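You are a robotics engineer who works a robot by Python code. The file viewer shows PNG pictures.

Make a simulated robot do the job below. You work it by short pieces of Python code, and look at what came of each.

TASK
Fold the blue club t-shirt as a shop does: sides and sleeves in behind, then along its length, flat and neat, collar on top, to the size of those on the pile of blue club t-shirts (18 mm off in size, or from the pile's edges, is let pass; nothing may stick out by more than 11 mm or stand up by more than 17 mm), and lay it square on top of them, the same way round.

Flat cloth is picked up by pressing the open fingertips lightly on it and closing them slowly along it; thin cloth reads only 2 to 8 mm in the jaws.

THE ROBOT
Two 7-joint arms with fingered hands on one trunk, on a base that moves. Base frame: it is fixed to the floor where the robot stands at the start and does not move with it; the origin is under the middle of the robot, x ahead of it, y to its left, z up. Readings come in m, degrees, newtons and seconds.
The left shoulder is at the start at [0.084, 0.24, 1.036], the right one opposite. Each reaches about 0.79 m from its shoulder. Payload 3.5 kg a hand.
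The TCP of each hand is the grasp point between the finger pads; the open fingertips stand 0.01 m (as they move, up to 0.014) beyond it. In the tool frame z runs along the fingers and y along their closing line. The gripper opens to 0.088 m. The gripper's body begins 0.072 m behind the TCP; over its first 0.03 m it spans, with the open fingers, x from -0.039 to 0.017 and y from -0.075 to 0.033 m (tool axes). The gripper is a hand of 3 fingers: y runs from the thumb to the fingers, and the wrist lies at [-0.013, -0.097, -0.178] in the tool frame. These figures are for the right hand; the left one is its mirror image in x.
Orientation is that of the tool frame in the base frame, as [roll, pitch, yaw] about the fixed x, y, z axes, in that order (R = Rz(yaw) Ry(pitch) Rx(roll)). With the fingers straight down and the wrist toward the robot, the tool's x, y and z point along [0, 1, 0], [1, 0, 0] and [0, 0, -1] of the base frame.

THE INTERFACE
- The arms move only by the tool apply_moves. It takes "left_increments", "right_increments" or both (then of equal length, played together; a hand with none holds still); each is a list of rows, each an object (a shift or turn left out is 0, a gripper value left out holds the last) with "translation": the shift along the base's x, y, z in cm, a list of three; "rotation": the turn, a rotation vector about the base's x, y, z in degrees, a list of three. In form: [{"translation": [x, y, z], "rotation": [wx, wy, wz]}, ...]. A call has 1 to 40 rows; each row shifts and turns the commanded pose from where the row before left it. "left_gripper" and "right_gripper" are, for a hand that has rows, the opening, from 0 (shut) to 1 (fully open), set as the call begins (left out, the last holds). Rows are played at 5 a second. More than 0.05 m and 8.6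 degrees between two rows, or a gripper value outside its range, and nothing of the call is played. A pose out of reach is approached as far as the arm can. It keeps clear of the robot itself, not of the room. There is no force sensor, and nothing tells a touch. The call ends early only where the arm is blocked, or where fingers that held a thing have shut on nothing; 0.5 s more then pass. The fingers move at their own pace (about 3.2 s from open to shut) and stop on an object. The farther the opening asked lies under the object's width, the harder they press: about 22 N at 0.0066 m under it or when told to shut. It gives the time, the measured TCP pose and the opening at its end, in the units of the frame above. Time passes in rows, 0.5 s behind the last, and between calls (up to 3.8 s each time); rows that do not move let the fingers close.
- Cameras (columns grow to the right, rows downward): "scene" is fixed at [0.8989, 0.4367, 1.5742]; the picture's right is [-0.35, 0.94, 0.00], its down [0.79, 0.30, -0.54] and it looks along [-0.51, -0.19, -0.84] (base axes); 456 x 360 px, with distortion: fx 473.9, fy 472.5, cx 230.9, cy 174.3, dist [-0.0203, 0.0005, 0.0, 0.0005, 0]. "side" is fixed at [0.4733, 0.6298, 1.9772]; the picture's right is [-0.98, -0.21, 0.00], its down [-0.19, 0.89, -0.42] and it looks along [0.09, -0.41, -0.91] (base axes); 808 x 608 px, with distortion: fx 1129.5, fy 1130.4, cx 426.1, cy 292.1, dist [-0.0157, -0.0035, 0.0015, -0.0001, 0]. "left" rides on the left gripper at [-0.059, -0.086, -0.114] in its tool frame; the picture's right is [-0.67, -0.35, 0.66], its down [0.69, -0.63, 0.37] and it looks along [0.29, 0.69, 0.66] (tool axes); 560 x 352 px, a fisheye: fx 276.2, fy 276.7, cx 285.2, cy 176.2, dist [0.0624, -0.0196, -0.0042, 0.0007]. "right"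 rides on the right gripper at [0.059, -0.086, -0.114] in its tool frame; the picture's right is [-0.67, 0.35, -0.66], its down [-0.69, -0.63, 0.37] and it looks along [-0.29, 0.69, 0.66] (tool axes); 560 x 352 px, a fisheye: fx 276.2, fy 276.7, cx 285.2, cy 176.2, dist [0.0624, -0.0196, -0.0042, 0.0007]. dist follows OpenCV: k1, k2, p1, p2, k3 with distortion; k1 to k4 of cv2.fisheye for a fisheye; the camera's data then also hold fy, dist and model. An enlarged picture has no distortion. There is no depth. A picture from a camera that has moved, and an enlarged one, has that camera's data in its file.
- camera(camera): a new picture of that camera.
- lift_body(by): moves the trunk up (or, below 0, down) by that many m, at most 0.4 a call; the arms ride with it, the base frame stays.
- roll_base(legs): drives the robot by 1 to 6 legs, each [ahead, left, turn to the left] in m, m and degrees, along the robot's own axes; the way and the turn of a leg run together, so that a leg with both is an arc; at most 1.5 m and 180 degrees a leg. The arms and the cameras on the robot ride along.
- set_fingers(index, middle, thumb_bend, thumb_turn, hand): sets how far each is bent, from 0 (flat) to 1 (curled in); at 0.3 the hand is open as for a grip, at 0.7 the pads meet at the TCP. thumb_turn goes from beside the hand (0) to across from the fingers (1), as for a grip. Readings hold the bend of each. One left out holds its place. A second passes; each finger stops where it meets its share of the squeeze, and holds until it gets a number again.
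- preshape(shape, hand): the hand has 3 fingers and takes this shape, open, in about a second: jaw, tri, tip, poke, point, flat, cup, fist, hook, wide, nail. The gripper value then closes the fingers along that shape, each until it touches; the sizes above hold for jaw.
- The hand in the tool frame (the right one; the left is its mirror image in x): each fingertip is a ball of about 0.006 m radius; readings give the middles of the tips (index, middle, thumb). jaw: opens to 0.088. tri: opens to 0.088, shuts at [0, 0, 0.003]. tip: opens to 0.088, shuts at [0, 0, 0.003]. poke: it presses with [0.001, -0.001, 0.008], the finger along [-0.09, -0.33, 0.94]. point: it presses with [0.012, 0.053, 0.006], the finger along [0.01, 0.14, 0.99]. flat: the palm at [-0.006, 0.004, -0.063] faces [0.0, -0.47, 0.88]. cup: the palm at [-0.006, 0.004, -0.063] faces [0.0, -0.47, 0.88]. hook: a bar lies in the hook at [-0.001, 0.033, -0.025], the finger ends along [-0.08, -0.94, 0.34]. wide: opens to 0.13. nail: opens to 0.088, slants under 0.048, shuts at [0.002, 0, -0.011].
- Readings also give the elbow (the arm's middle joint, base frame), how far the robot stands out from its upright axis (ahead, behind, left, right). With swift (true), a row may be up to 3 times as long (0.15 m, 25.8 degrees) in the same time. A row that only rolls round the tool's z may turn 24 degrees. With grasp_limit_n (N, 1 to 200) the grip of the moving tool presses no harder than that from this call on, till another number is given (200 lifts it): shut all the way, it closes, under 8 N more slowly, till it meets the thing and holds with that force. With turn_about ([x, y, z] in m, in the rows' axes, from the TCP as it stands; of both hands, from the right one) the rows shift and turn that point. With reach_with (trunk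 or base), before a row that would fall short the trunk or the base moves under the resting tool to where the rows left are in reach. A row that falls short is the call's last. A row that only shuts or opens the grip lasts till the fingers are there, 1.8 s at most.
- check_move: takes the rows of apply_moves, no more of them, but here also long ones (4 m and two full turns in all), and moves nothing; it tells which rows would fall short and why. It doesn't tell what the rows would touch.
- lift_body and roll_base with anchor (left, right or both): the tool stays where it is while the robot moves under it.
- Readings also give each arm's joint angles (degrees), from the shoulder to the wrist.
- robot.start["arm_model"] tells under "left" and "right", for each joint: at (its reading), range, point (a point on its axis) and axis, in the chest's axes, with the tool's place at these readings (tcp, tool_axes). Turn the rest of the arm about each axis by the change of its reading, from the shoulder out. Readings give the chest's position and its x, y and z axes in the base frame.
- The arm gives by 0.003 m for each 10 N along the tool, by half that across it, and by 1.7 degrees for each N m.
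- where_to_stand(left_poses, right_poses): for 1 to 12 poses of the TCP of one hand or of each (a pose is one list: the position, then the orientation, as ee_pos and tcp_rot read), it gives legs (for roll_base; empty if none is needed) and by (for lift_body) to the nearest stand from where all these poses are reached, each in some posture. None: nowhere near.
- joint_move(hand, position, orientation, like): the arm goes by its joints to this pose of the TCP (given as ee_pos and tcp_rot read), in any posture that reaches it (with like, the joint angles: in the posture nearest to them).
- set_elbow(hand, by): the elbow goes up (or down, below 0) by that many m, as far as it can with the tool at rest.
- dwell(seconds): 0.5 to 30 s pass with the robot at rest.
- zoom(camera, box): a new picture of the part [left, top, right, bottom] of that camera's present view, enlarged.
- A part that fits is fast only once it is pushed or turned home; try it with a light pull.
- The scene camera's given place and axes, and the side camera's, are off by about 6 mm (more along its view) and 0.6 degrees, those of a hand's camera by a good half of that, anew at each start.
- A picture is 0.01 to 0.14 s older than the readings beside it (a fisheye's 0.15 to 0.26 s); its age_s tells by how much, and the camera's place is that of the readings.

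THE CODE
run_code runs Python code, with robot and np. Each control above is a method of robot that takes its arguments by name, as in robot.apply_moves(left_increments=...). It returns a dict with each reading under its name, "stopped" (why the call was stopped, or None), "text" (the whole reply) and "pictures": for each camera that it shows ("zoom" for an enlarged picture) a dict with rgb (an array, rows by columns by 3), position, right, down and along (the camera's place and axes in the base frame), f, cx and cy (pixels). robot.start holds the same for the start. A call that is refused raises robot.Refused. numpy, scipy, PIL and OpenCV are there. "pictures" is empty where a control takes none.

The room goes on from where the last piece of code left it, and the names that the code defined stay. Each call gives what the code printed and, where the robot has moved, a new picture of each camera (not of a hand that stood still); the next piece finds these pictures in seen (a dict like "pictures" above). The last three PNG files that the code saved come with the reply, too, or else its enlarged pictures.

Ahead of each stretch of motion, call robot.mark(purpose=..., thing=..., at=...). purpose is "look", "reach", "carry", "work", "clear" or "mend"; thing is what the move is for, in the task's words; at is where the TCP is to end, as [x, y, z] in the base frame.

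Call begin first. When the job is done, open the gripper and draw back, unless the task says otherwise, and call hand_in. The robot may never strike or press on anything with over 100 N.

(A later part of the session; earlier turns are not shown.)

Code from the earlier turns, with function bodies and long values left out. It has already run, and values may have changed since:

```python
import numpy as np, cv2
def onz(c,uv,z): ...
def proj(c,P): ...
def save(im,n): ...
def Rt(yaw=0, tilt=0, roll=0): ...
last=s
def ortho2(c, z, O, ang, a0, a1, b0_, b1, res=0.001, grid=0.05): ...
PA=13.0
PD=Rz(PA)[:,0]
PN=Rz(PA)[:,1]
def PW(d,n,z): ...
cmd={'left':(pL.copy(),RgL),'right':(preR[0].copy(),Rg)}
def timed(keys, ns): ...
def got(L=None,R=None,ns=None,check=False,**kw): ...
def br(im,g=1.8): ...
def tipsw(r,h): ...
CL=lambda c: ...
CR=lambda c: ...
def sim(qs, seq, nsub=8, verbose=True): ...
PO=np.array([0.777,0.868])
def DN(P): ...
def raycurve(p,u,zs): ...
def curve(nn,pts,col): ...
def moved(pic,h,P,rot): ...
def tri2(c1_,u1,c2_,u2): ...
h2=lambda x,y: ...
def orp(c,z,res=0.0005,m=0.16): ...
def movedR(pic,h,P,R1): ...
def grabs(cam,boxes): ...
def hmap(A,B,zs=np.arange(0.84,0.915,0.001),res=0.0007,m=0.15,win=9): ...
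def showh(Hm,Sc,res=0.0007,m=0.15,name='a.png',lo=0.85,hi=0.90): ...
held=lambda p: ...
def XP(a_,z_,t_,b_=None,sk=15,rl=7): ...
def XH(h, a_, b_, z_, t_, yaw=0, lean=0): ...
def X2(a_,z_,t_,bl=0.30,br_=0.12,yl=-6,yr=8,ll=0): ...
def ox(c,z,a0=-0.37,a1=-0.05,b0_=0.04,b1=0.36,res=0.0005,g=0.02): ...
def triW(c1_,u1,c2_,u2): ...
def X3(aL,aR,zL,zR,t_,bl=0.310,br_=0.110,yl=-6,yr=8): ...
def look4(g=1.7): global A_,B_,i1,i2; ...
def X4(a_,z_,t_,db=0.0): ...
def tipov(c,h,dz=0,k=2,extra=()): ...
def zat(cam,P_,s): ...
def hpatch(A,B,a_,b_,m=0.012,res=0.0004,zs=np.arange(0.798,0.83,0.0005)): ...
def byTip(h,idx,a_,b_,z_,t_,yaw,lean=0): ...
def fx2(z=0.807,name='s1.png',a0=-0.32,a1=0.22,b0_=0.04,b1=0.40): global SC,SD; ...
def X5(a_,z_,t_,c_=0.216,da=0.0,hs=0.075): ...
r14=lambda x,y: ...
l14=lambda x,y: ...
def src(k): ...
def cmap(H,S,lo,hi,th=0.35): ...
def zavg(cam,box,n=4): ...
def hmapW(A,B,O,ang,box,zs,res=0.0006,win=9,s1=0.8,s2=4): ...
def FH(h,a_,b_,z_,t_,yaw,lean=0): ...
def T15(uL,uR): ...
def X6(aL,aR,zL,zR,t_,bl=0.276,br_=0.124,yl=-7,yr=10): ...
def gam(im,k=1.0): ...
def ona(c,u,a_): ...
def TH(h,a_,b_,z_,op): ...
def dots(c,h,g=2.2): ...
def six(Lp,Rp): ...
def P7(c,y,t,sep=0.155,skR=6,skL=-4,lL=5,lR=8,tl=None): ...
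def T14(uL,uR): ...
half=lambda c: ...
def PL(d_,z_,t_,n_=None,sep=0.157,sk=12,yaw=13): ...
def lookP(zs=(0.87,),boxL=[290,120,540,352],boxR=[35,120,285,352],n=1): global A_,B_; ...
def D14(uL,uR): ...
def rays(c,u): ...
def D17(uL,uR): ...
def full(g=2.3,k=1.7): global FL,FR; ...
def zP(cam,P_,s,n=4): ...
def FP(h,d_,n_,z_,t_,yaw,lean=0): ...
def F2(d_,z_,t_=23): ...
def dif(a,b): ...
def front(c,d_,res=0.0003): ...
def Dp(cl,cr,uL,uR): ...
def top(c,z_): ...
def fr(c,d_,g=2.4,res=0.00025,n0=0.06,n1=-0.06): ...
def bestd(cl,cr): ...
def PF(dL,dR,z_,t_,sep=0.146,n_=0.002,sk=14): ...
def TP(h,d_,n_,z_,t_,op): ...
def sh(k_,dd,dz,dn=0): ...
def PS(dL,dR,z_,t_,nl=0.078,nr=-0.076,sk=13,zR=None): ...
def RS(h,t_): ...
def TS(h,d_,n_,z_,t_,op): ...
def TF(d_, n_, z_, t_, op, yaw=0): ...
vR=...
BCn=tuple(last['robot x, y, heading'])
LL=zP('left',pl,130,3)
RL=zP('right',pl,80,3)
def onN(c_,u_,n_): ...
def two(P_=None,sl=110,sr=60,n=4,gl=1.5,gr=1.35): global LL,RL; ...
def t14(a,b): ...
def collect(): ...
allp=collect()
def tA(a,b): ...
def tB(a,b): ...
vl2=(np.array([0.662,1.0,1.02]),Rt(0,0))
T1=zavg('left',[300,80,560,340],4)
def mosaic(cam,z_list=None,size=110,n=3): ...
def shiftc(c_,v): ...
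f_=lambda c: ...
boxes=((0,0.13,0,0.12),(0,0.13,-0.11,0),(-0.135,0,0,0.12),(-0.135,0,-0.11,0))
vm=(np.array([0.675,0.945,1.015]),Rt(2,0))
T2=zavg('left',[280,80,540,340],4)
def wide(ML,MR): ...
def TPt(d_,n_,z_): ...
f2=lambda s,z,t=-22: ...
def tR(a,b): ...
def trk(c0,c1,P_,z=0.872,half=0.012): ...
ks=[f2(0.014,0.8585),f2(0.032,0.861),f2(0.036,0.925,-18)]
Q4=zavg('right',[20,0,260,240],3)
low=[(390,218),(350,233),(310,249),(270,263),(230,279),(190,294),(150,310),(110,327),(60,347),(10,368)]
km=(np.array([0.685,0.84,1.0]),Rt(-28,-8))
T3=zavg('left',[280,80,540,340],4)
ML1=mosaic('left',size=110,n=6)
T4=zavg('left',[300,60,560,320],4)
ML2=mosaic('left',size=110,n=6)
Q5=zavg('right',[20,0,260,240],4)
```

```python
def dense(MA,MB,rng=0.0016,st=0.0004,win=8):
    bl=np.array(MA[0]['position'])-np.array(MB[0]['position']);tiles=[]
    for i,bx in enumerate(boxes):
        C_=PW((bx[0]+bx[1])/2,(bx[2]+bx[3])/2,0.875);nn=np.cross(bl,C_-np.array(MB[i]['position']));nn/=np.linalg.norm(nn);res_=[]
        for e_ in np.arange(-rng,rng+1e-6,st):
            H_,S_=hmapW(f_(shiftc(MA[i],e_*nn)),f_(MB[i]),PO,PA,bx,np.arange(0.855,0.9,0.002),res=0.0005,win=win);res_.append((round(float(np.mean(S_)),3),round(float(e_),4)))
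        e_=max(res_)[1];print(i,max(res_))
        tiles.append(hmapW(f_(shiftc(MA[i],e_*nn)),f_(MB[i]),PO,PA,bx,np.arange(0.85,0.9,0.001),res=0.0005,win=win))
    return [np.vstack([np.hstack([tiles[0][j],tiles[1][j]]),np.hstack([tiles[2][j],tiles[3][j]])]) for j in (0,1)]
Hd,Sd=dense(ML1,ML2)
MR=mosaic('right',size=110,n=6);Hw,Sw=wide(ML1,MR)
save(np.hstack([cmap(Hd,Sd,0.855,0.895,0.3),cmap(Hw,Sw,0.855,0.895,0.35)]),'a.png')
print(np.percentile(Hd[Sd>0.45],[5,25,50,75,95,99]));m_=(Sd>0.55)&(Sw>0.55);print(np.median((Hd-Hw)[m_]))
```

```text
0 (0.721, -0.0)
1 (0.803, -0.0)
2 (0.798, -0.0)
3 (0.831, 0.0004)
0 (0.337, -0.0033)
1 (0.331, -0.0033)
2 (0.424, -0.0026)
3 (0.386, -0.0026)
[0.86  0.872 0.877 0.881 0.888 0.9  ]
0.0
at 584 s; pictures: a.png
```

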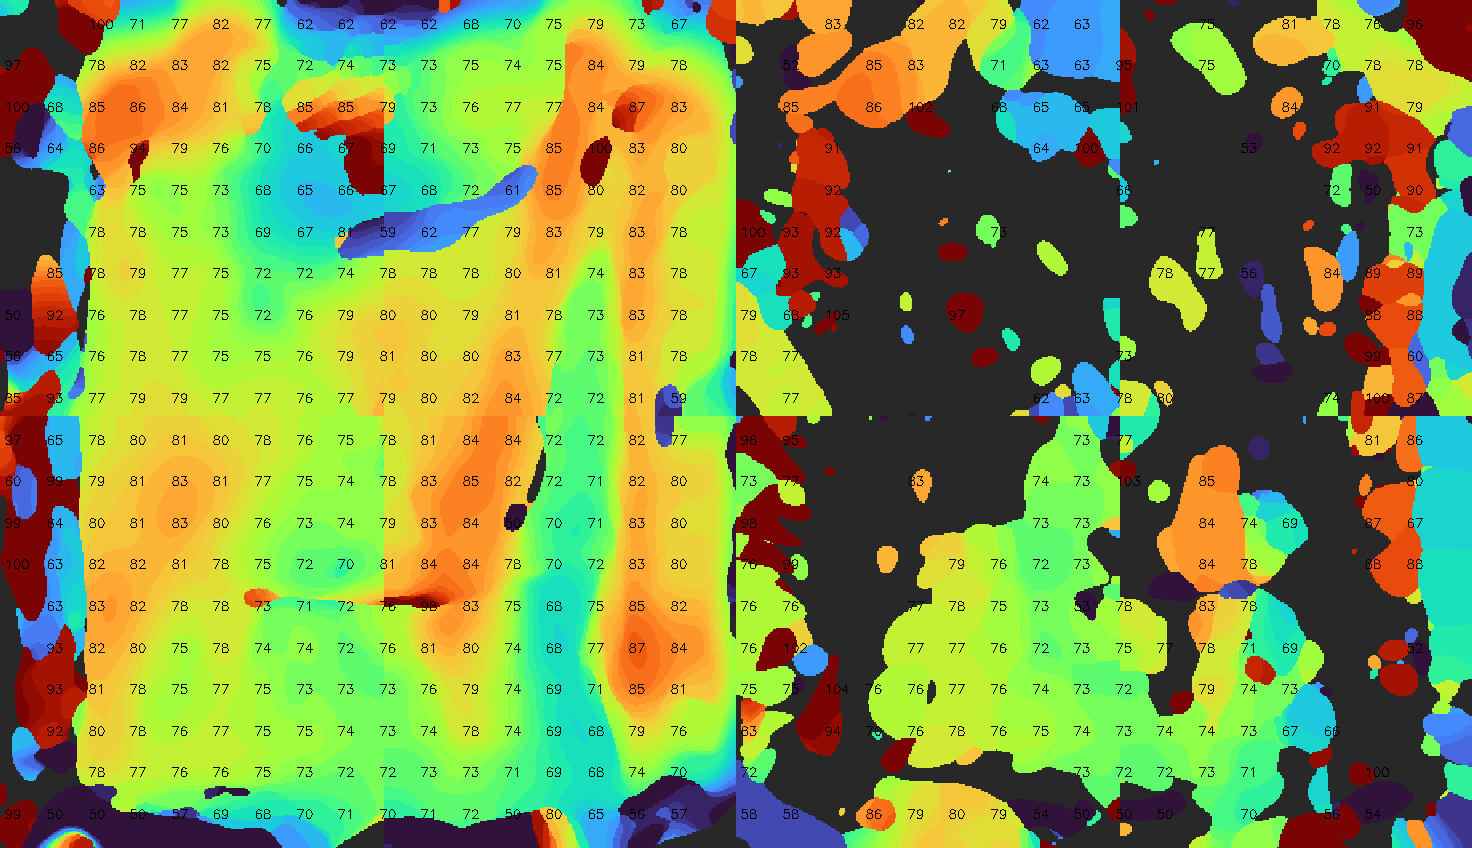

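```python
def zat(d_,n_):
    i_=int(round((0.13-d_)/0.0005));j_=int(round((0.12-n_)/0.0005));return float(np.median(Hd[i_-4:i_+5,j_-4:j_+5]))
for P_ in ((-0.092,-0.047),(-0.092,-0.06),(-0.11,-0.035)):
    z_=zat(*P_);print(P_,z_,'LL vs T4',trk(LL,ML2[3],P_,z_,0.007),'LL vs T3',trk(LL,ML1[3],P_,z_,0.007),'RL vs T4',trk(RL,ML2[3],P_,z_,0.007))
E1=zP('left',PW(-0.06,0.105,0.86),100,5);E2=zP('left',PW(0.05,0.105,0.86),100,5)
o=[br(ortho2(E1,0.858,PO,PA,-0.135,0.0,0.07,0.13,0.00016,0.005),1.5),br(ortho2(E2,0.858,PO,PA,0.0,0.135,0.07,0.13,0.00016,0.005),1.5),br(ortho2(LL,0.847,PO,PA,-0.135,0.0,-0.125,-0.065,0.00016,0.005),1.4),br(ortho2(allp['c2y'],0.85,PO,PA,-0.135,0.0,0.07,0.13,0.00016,0.005),2),br(ortho2(allp['c2y'],0.85,PO,PA,-0.135,0.0,-0.125,-0.065,0.00016,0.005),2)]
h_=min(x.shape[0] for x in o);save(np.hstack([x[:h_] for x in o]),'a.png');print(DN(allp['c2y']['position']),DN(allp['V2y']['position']),DN(allp['V1z']['position']))
```

```text
(-0.092, -0.047) 0.871 LL vs T4 (0.56, -0.0004, -0.013) LL vs T3 (0.57, -0.0008, -0.0134) RL vs T4 (0.6, -0.0028, -0.0018)
(-0.092, -0.06) 0.868 LL vs T4 (0.71, 0.0004, 0.0034) LL vs T3 (0.78, 0.0, 0.003) RL vs T4 (0.53, -0.0176, -0.0226)
(-0.11, -0.035) 0.873 LL vs T4 (0.49, 0.0, 0.013) LL vs T3 (0.51, -0.0184, -0.013) RL vs T4 (0.47, 0.0168, -0.0062)
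[[-0.2937 -0.1799  1.217 ]] [[-0.2925 -0.1855  1.2177]] [[-0.37   -0.3866  1.2177]]
at 584 s; pictures: a.png
```

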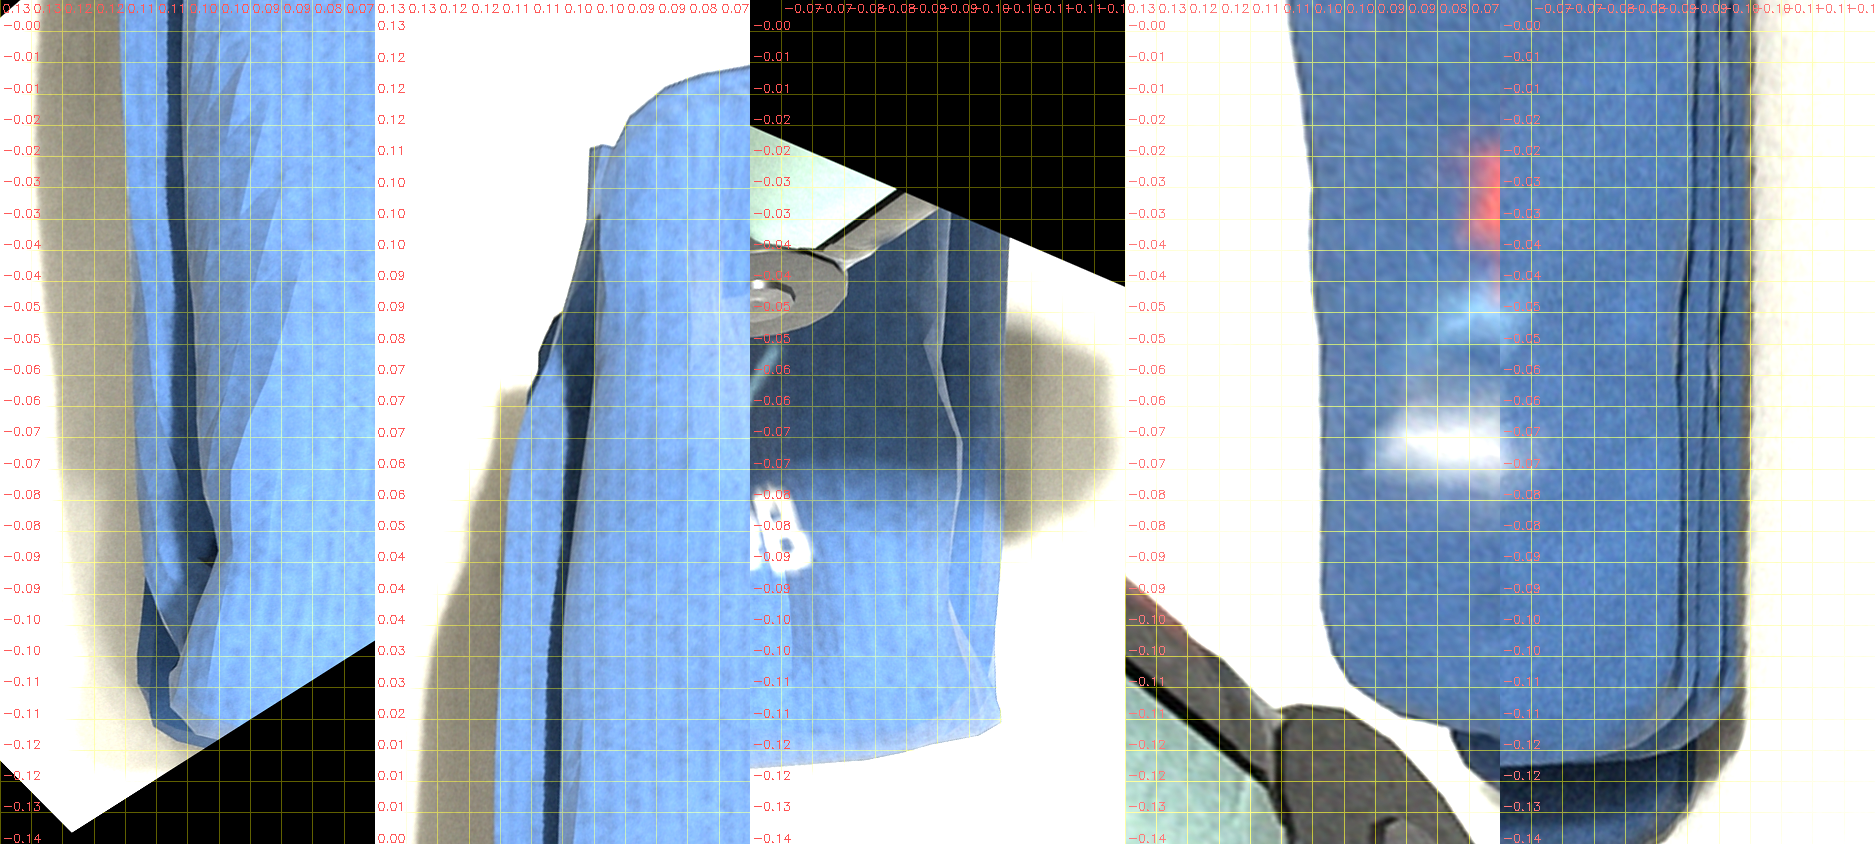

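```python
E3=zP('left',PW(-0.085,0.105,0.86),56,8);E4=zP('left',PW(0.07,0.103,0.86),44,8);E5=zP('left',PW(-0.01,0.105,0.86),48,8)
save(np.hstack([cv2.resize(br(e['rgb'],1.45),(640,640),interpolation=cv2.INTER_CUBIC) for e in (E3,E5,E4)]),'a.png')
o=[br(ortho2(c,0.858,PO,PA,-0.135,0.135,0.07,0.13,0.0003,0.01),g) for c,g in ((T1,1.3),(T2,1.3),(T3,1.3),(T4,1.3))]
save(np.hstack(o),'b.png')
```

```text
at 584 s; pictures: a.png, b.png
```

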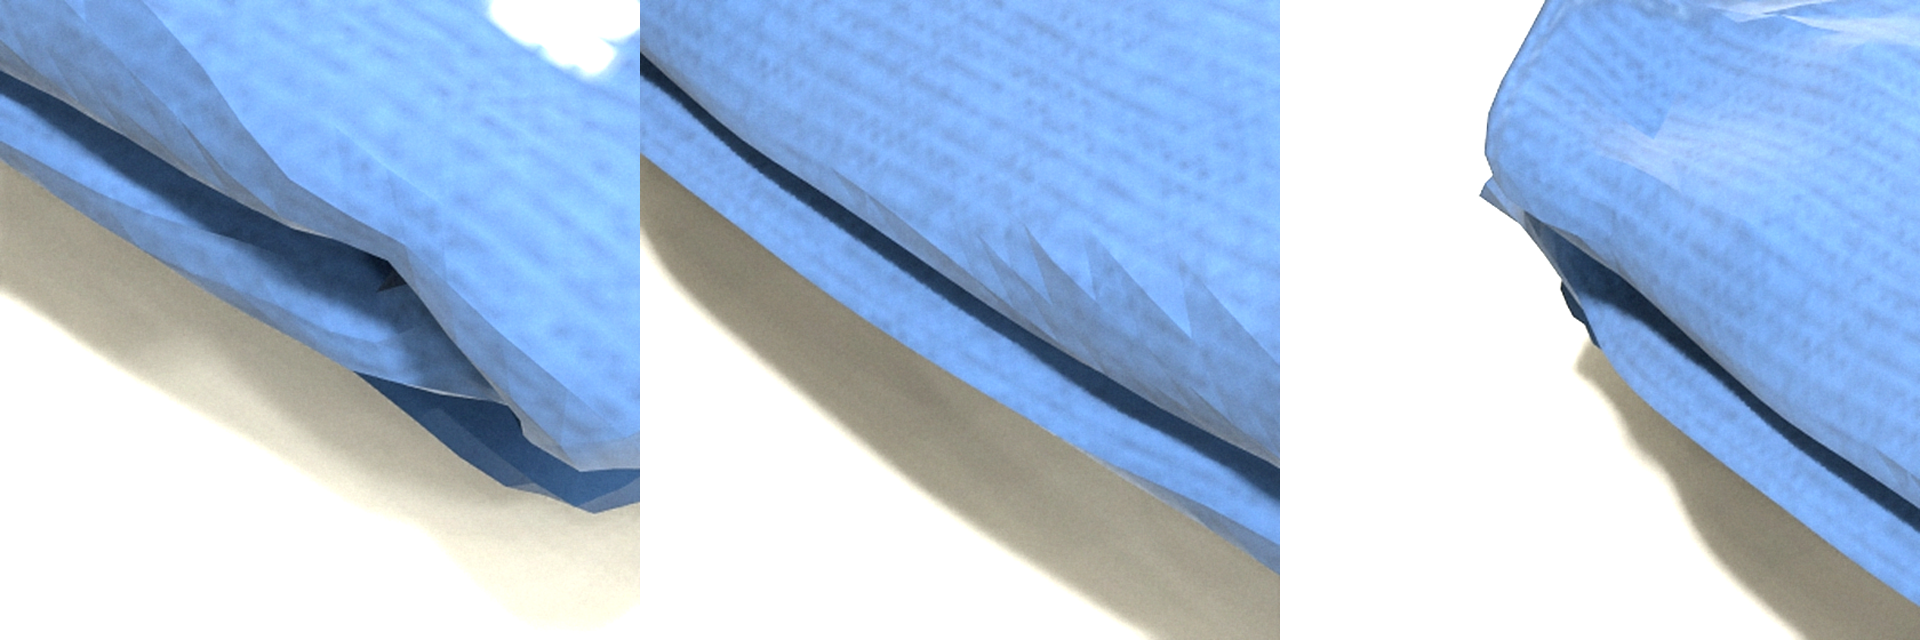

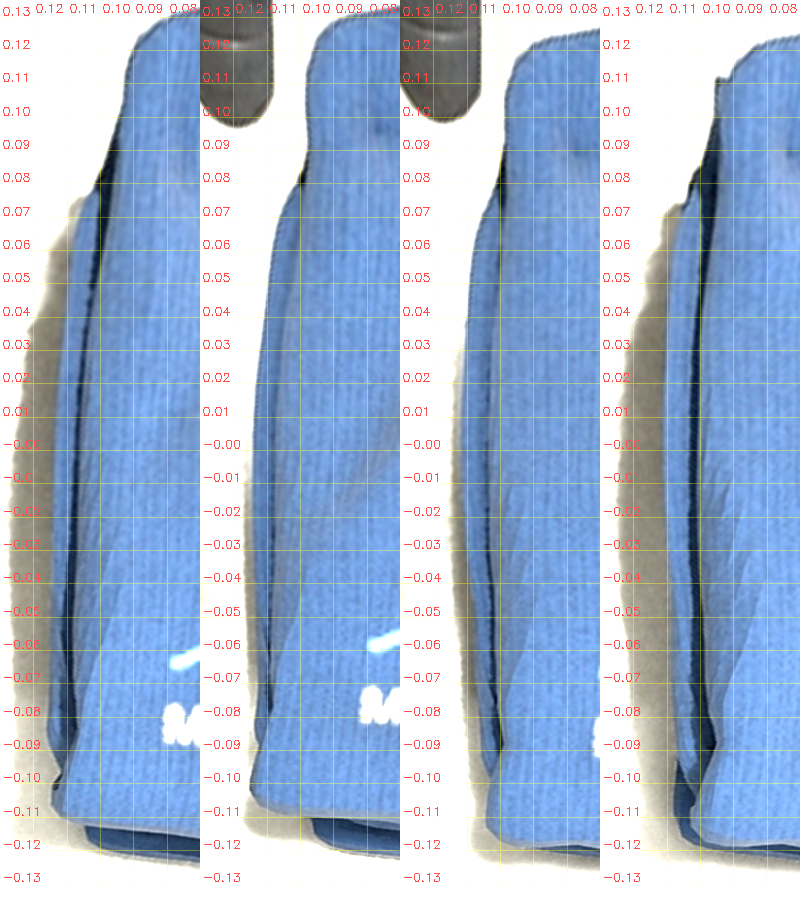

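```python
k1=TF(0.116,0.078,0.905,-19,0.03);km=TF(0.09,0.085,0.95,-13,0.03)
qs={'left':last['left_joint angles'],'right':last['right_joint angles']}
ks=[km,k1,TF(0.110,0.078,0.869,-20,0.03),TF(0.086,0.078,0.868,-21,0.03),TF(0.087,0.078,0.892,-21,0.03),TF(0.103,0.081,0.89,-16,0.03)]
rep=sim(qs,[('now',cmd['left'],cmd['right'],BCn,0)]+[(str(i),k,cmd['right'],BCn,0) for i,k in enumerate(ks)])
got(L=ks,ns=[10,5,4,5,5,5],check=True)
c_=CR(robot.camera(camera='right')['pictures']['right']);print(proj(c_,PW(0.11,0.08,0.9)))
```

```text
now       gap 241 l [109, 124, -86, 88, 132, -76, 13] e0 m23 el[0.29, 0.95, 1.13] zmin1.13 | r [101, 17, -58, 84, 68, -76, 67] e0 m40 el[0.57, 0.21, 1.03] zmin1.03
0         gap 206 l [105, 77, -89, 34, 132, -85, 21] e0 m27 el[0.52, 0.86, 1.11] zmin1.11 | r [101, 17, -58, 84, 68, -76, 67] e0 m40 el[0.57, 0.21, 1.03] zmin1.03
1         gap 158 l [100, 62, -88, 8, 137, -90, 12] e26 m6 el[0.57, 0.81, 1.08] zmin1.08 | r [101, 17, -58, 84, 68, -76, 67] e0 m40 el[0.57, 0.21, 1.03] zmin1.03
2         gap 158 l [96, 60, -89, 8, 139, -87, 11] e25 m6 el[0.57, 0.81, 1.06] zmin1.06 | r [101, 17, -58, 84, 68, -76, 67] e0 m40 el[0.57, 0.21, 1.03] zmin1.03
3         gap 158 l [96, 63, -90, 11, 141, -90, 13] e19 m6 el[0.56, 0.82, 1.06] zmin1.06 | r [101, 17, -58, 84, 68, -76, 67] e0 m40 el[0.57, 0.21, 1.03] zmin1.03
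4         gap 165 l [99, 63, -91, 11, 141, -92, 14] e4 m9 el[0.56, 0.82, 1.07] zmin1.06 | r [101, 17, -58, 84, 68, -76, 67] e0 m40 el[0.57, 0.21, 1.03] zmin1.03
5         gap 166 l [98, 63, -91, 11, 140, -86, 11] e3 m9 el[0.56, 0.82, 1.07] zmin1.07 | r [101, 17, -58, 84, 68, -76, 67] e0 m40 el[0.57, 0.21, 1.03] zmin1.03
left hand would fall short: row 12, 13, 14, 15 (row 12: the arm is stretched; short by 0.005 m and 0.0 degrees; another posture of the arm reaches the last pose; with reach_with the robot looks for a place from which the rows are in reach)
left fingertips at the last pose, as now bent (base frame): [[0.885, 0.967, 0.885], [0.881, 0.981, 0.885], [0.826, 0.959, 0.902]]
[[203.7509  12.7348]]
at 584 s; pictures: scene, side
```

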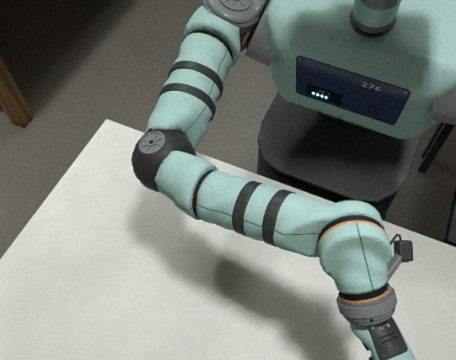

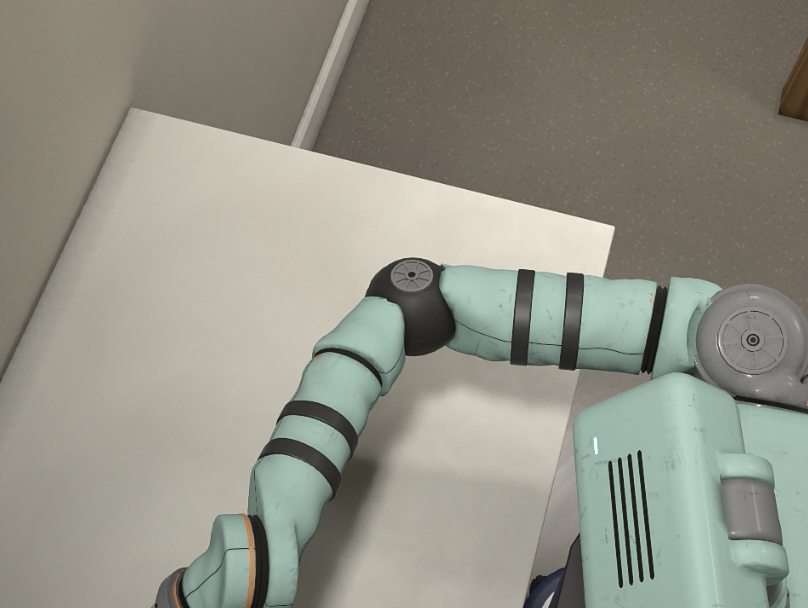

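```python
k1=TF(0.117,0.079,0.905,-11,0.03);km=TF(0.09,0.088,0.95,-8,0.03)
ks=[km,k1,TF(0.110,0.079,0.869,-13,0.03),TF(0.086,0.079,0.868,-18,0.03),TF(0.087,0.079,0.892,-18,0.03),TF(0.103,0.082,0.89,-13,0.03)]
t_=robot.check_move(left_increments=timed([cmd['left']]+ks,[10,5,4,5,5,5]))['text'];print(t_[:200])
assert t_.startswith('every row')
robot.mark(purpose='mend',thing='left shoulder of the blue club t-shirt',at=[float(x) for x in k1[0]])
r=robot.set_fingers(index=0.69,middle=0.69,thumb_bend=0.15,hand='left')
r=got(L=[km,k1],R=[vR,vR],ns=[11,5])
print(np.round(DN(tipsw(last,'left')),4));two(PW(0.1,0.072,0.876),120,66,4,1.5,1.35)
G0=zavg('right',[20,0,260,240],3)
```

```text
every row is in reach
left fingertips at the last pose, as now bent (base frame): [[0.885, 0.968, 0.886], [0.881, 0.982, 0.886], [0.826, 0.96, 0.9]]
t 588.7 stopped None
left [0.8721, 0.9676, 0.9103] [-169.9, 1.2, 103.1] w 0.0526 bend [0.69, 0.68, 0.13, 1.0] q [99.8, 71.1, -87.0, 26.0, 131.2, -77.6, 15.4] el [0.54, 0.848, 1.086]
right [0.745, 0.6587, 0.9646] [166.0, 0.0, 128.1] w 0.0315 bend [0.56, 0.56, 0.55, 1.0] q [110.2, 4.1, -57.7, 65.7, 70.0, -76.6, 65.9] el [0.557, 0.295, 1.052]
base [0.1704, 0.4303, -4.3] chest [0.2311, 0.4329, 1.0388] trunk [-0.125, 0.329]
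  left ab [0.1203 0.9318 0.9103] meas-cmd mm [ 4.8 -0.3  0.9] rot [-0.  -0.9 -0.1] tips z [0.9062 0.9055 0.9233]
  right ab [0.0106 0.6163 0.9646] meas-cmd mm [ 0.  -1.3 -0.4] rot [ 0.  -0.   0.1] tips z [0.9669 0.9666 0.9568]
[[0.1213 0.0711 0.9062]
 [0.1217 0.085  0.9055]
 [0.0569 0.0797 0.9233]]
at 589 s; pictures: scene, right, left, side, a.png
```

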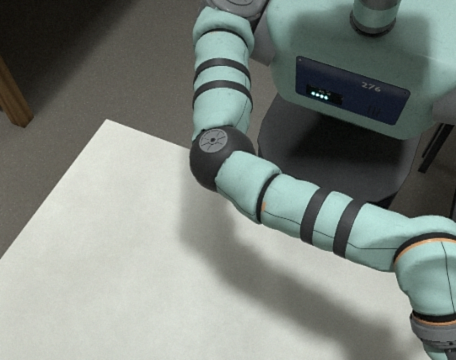

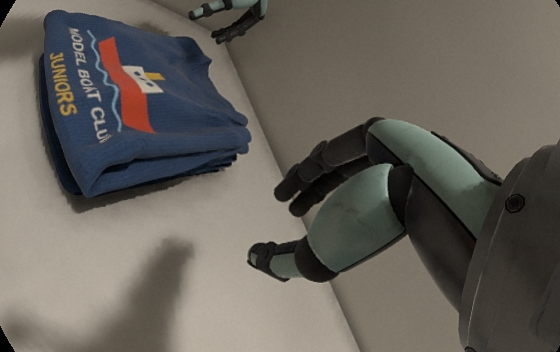

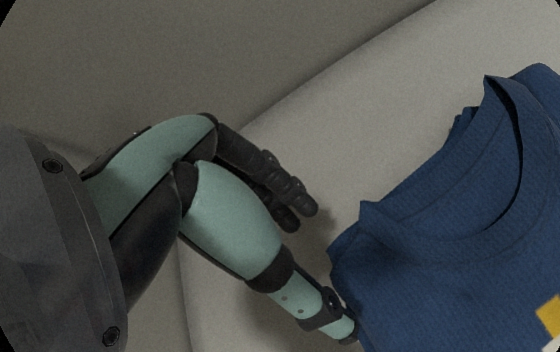

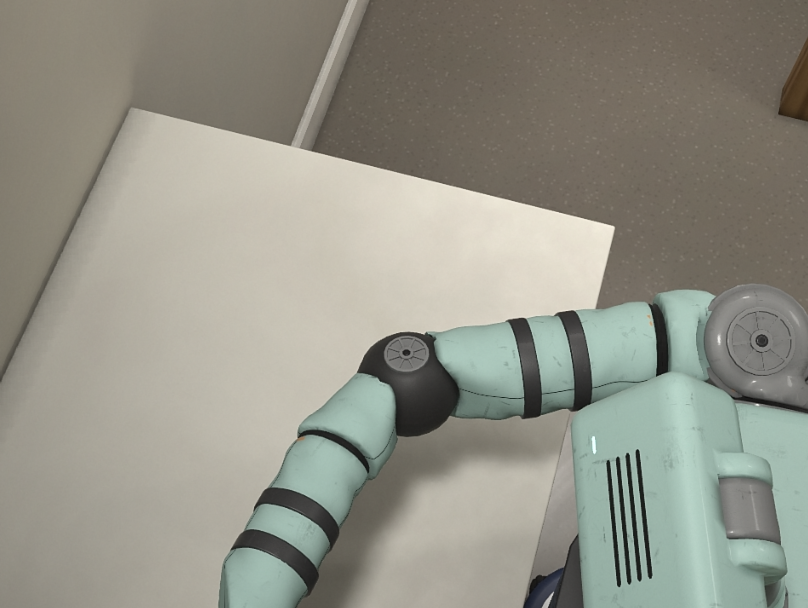

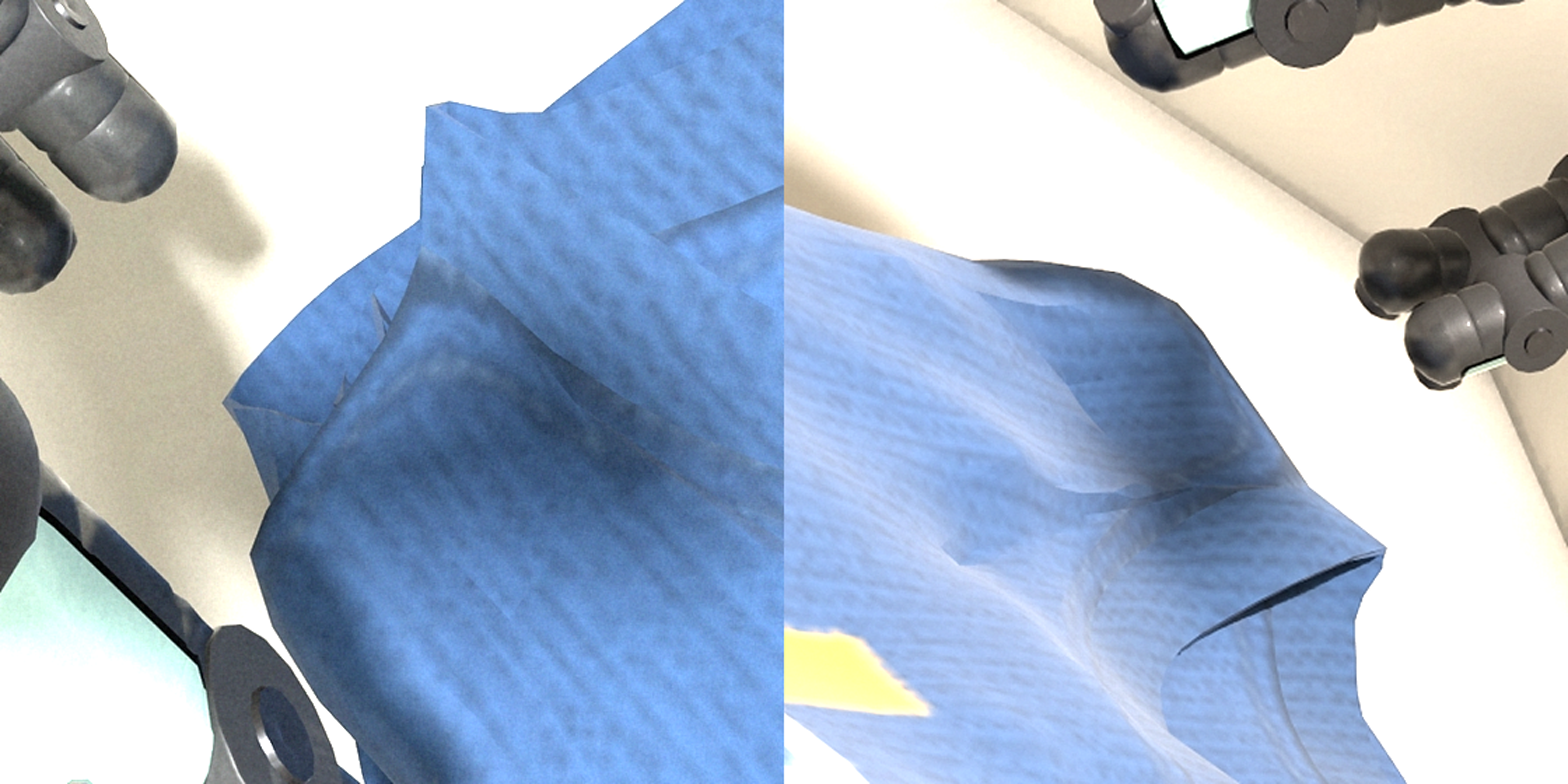

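```python
print('tip',t14((427,105),(1386,549)),'root',t14((421,252),(1308,487)),'corner',t14((251,553),(1120,272)),t14((270,508),(1176,302)))
s_=E4['rgb'].shape[0]/640
print('hem corner',tri2(LL,(224/1.4,403/1.4),E4,((1480-1280)*s_,196*s_)))
for z_ in (0.852,0.858,0.865,0.872): print(z_,np.round(DN(onz(LL,np.array([[224,403],[300,307],[420,220],[545,110],[685,0],[375,300],[345,385]])/1.4,z_)),3).tolist())
Z2=zP('left',PW(0.105,0.08,0.866),50,8);save(cv2.resize(br(Z2['rgb'],1.7),None,fx=1.6,fy=1.6,interpolation=cv2.INTER_CUBIC),'a.png');print(DN(LL['position']))
```

```text
tip (array([0.1146, 0.0485, 0.8817]), np.float64(2.3)) root (array([0.1036, 0.0579, 0.8818]), np.float64(3.0)) corner (array([0.0895, 0.0918, 0.8827]), np.float64(1.3)) (array([0.0916, 0.0847, 0.8867]), np.float64(1.7))
hem corner (array([0.1124, 0.0955, 0.8564]), np.float64(0.5))
0.852 [[0.114, 0.097, 0.852], [0.117, 0.082, 0.852], [0.116, 0.063, 0.852], [0.116, 0.044, 0.852], [0.115, 0.024, 0.852], [0.112, 0.074, 0.852], [0.106, 0.083, 0.852]]
0.858 [[0.112, 0.095, 0.858], [0.115, 0.08, 0.858], [0.113, 0.062, 0.858], [0.114, 0.043, 0.858], [0.113, 0.024, 0.858], [0.11, 0.072, 0.858], [0.104, 0.081, 0.858]]
0.865 [[0.109, 0.092, 0.865], [0.112, 0.078, 0.865], [0.111, 0.061, 0.865], [0.111, 0.042, 0.865], [0.111, 0.024, 0.865], [0.107, 0.07, 0.865], [0.102, 0.079, 0.865]]
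0.872 [[0.107, 0.089, 0.872], [0.11, 0.076, 0.872], [0.109, 0.059, 0.872], [0.109, 0.042, 0.872], [0.108, 0.024, 0.872], [0.105, 0.068, 0.872], [0.1, 0.076, 0.872]]
[[0.0511 0.0255 1.0365]]
at 589 s; pictures: a.png
```

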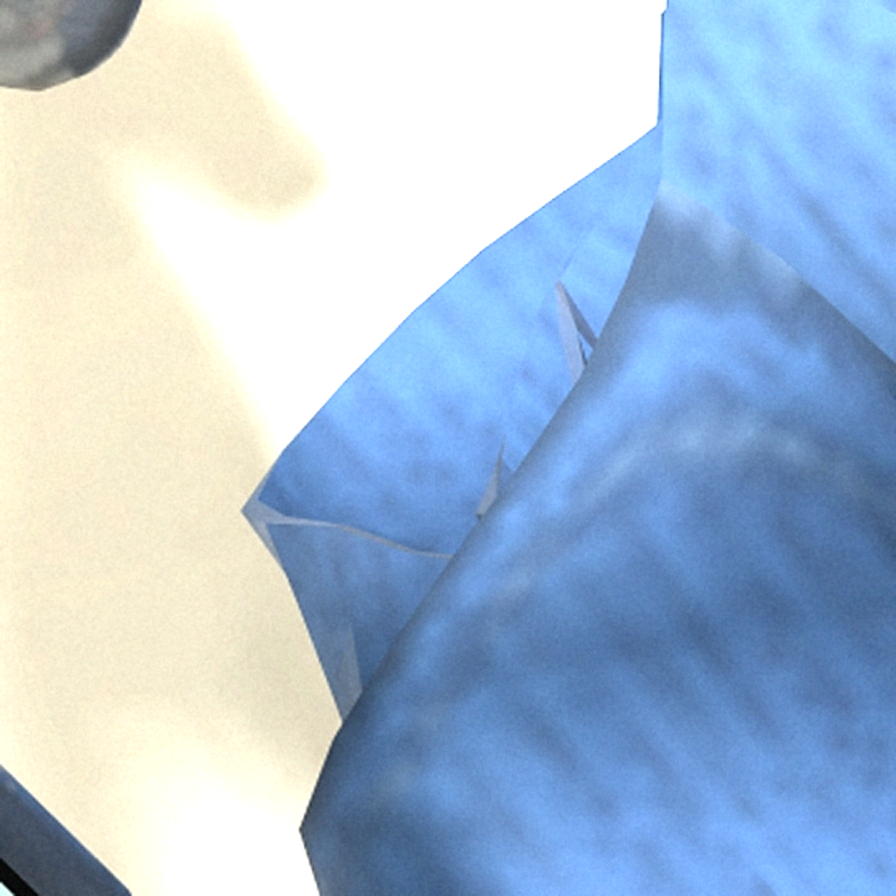

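```python
ks=[TF(0.110,0.078,0.876,-13,0.03),TF(0.099,0.078,0.8735,-16,0.03),TF(0.084,0.078,0.874,-18,0.03)]
r=got(L=ks,ns=[5,3,4])
print(np.round(DN(tipsw(last,'left')),4));two(PW(0.097,0.072,0.878),120,66,4,1.5,1.35)
```

```text
t 591.6 stopped None
left [0.8396, 0.9595, 0.8796] [-163.1, 1.2, 103.3] w 0.0528 bend [0.69, 0.68, 0.12, 1.0] q [96.6, 76.7, -87.3, 38.5, 130.9, -80.1, 22.8] el [0.519, 0.871, 1.084]
right [0.7451, 0.6588, 0.9644] [166.0, 0.0, 128.1] w 0.0315 bend [0.56, 0.56, 0.55, 1.0] q [110.2, 4.1, -57.7, 65.6, 70.0, -76.5, 65.8] el [0.557, 0.294, 1.052]
base [0.1704, 0.4303, -4.3] chest [0.2309, 0.433, 1.0388] trunk [-0.125, 0.329]
  left ab [0.0883 0.9219 0.8796] meas-cmd mm [ 3.7 -0.2  0.5] rot [ 0.  -1.1  0. ] tips z [0.8748 0.874  0.8994]
  right ab [0.0107 0.6164 0.9644] meas-cmd mm [ 0.1 -1.2 -0.6] rot [ 0.  -0.   0.1] tips z [0.9667 0.9664 0.9566]
[[0.0873 0.0705 0.8748]
 [0.0876 0.0844 0.874 ]
 [0.0253 0.0791 0.8994]]
at 592 s; pictures: scene, left, side, a.png
```

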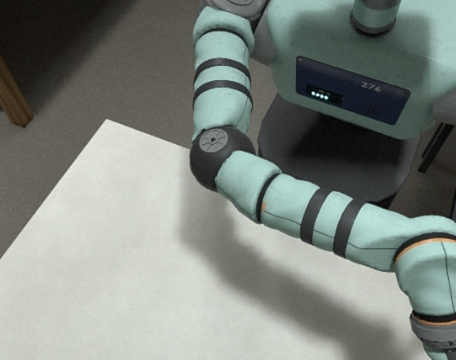

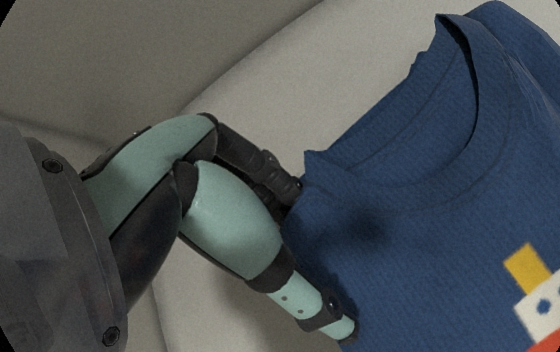

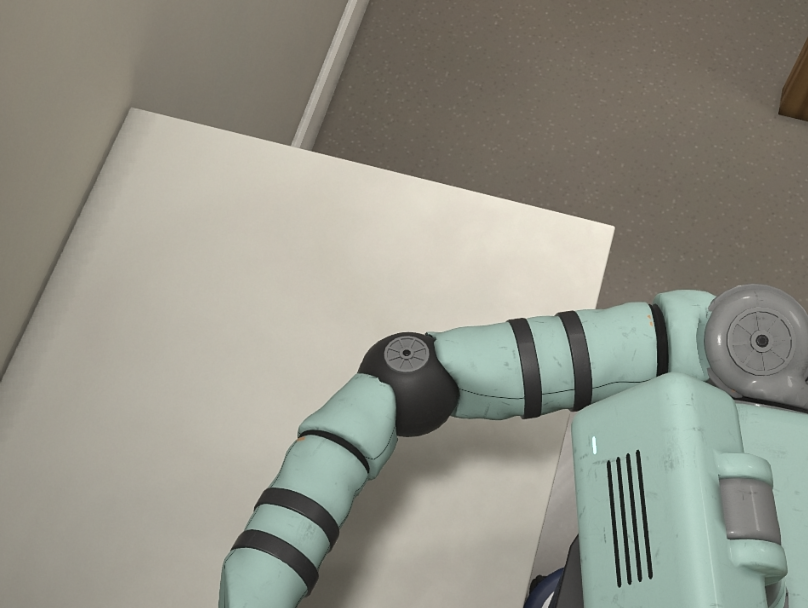

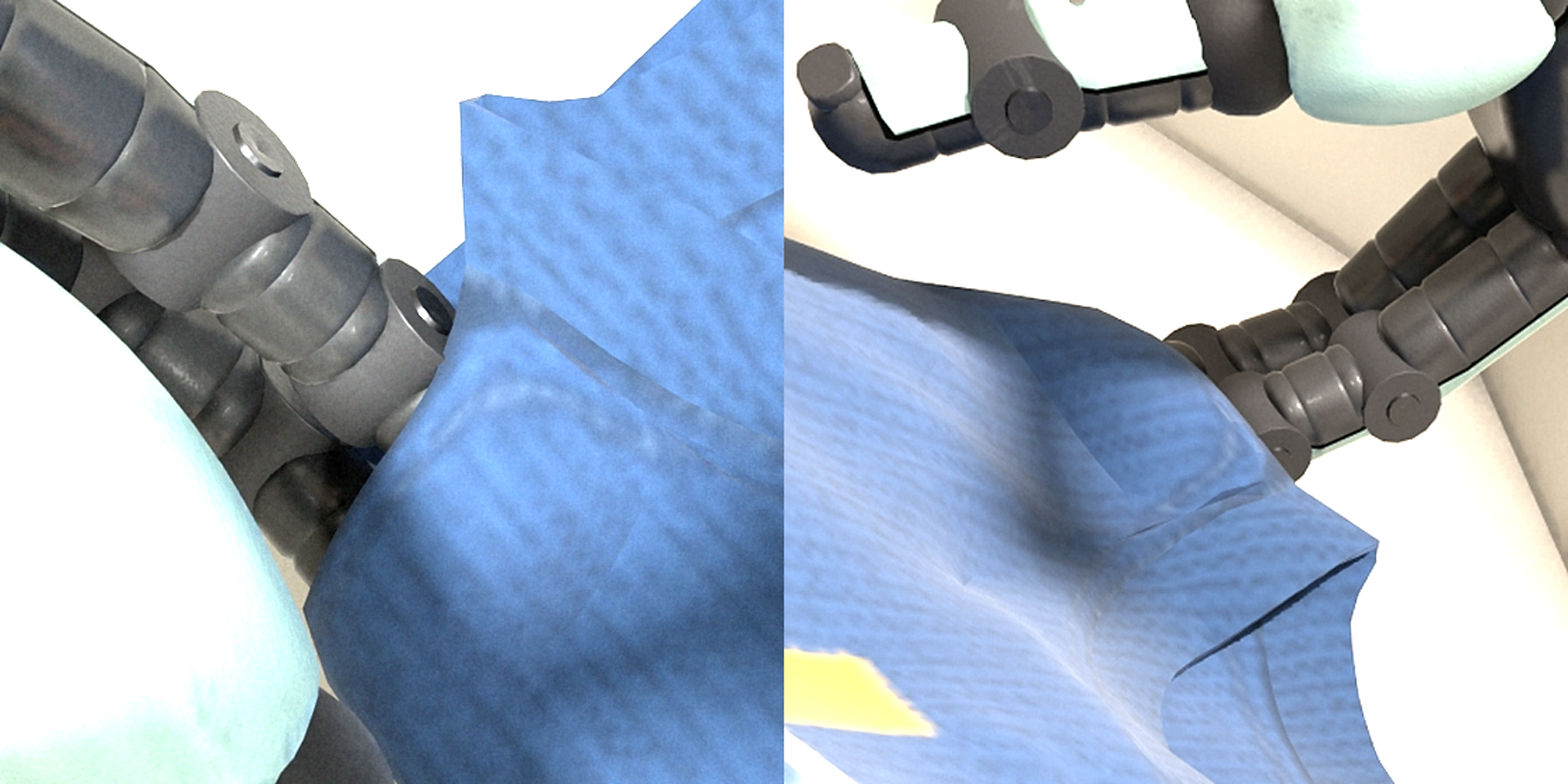

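```python
k1=(cmd['left'][0]+[0,0,0.017]+0.001*PD,cmd['left'][1])
r=got(L=[k1],ns=[5])
r=robot.set_fingers(index=0.72,middle=0.72,thumb_bend=0.78,hand='left')
k2=(k1[0]+0.006*PD+0.001*PN+[0,0,-0.001],TF(0,0,0,-15,0)[1])
r=got(L=[k1,k2],ns=[4,5])
print(np.round(DN(tipsw(last,'left')),4));two(PW(0.105,0.066,0.885),120,66,4,1.5,1.35)
G1=zavg('right',[20,0,260,240],3);FLn=CL(robot.camera(camera='left')['pictures']['left'])
o1=br(ortho2(FLn,0.858,PO,PA,0.0,0.16,-0.12,0.12,0.0004,0.01),2.6);o2=br(np.hstack([ortho2(w,0.875,PO,PA,-0.16,0.155,-0.14,0.14,0.0005,0.02) for w in (G0,G1)]),1.2)
o1=np.vstack([o1,np.zeros((o2.shape[0]-o1.shape[0],o1.shape[1],3),np.uint8)]);save(np.hstack([o1,o2]),'b.png')
for P_ in ((-0.045,0.06),(-0.07,0.065),(-0.115,0.02),(-0.045,-0.06)): print(P_,trk(G0,G1,P_,0.875,0.012))
```

```text
t 593.6 stopped None
left [0.8394, 0.9588, 0.8962] [-163.1, 1.1, 103.3] w 0.0528 bend [0.69, 0.68, 0.11, 1.0] q [98.4, 76.9, -86.8, 37.9, 130.8, -82.8, 23.7] el [0.519, 0.87, 1.09]
right [0.7451, 0.6588, 0.9645] [166.0, 0.0, 128.1] w 0.0315 bend [0.56, 0.56, 0.55, 1.0] q [110.2, 4.1, -57.7, 65.6, 70.0, -76.5, 65.8] el [0.557, 0.295, 1.052]
base [0.1704, 0.4303, -4.3] chest [0.2309, 0.433, 1.0388] trunk [-0.125, 0.329]
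  left ab [0.0881 0.9212 0.8962] meas-cmd mm [ 2.5 -1.1  0.1] rot [ 0.1 -1.1  0. ] tips z [0.8914 0.8906 0.916 ]
  right ab [0.0107 0.6164 0.9645] meas-cmd mm [ 0.1 -1.2 -0.5] rot [ 0.  -0.   0.1] tips z [0.9668 0.9665 0.9567]
t 597.5 stopped None
left [0.8441, 0.9604, 0.8953] [-165.8, 0.9, 103.2] w 0.0 bend [0.69, 0.72, 0.71, 1.0] q [97.9, 78.6, -86.6, 41.4, 128.4, -78.5, 23.8] el [0.512, 0.876, 1.091]
right [0.7452, 0.6587, 0.9644] [166.0, 0.0, 128.1] w 0.0315 bend [0.56, 0.56, 0.55, 1.0] q [110.2, 4.1, -57.7, 65.6, 70.0, -76.5, 65.8] el [0.557, 0.294, 1.052]
base [0.1704, 0.4303, -4.3] chest [0.231, 0.433, 1.0388] trunk [-0.125, 0.329]
  left ab [0.0927 0.923  0.8953] meas-cmd mm [ 1.6 -1.8  0.2] rot [ 0.2 -0.8 -0. ] tips z [0.8904 0.8935 0.8946]
  right ab [0.0108 0.6163 0.9644] meas-cmd mm [ 0.2 -1.3 -0.6] rot [ 0.  -0.   0.1] tips z [0.9667 0.9664 0.9566]
[[0.0931 0.0701 0.8904]
 [0.0891 0.0834 0.8935]
 [0.0828 0.0713 0.8946]]
(-0.045, 0.06) (1.0, 0.0024, 0.0002)
(-0.07, 0.065) (0.99, 0.0024, 0.0006)
(-0.115, 0.02) (0.97, 0.0016, 0.0006)
(-0.045, -0.06) (1.0, 0.0008, -0.0002)
at 597 s; pictures: scene, left, side, a.png, b.png
```

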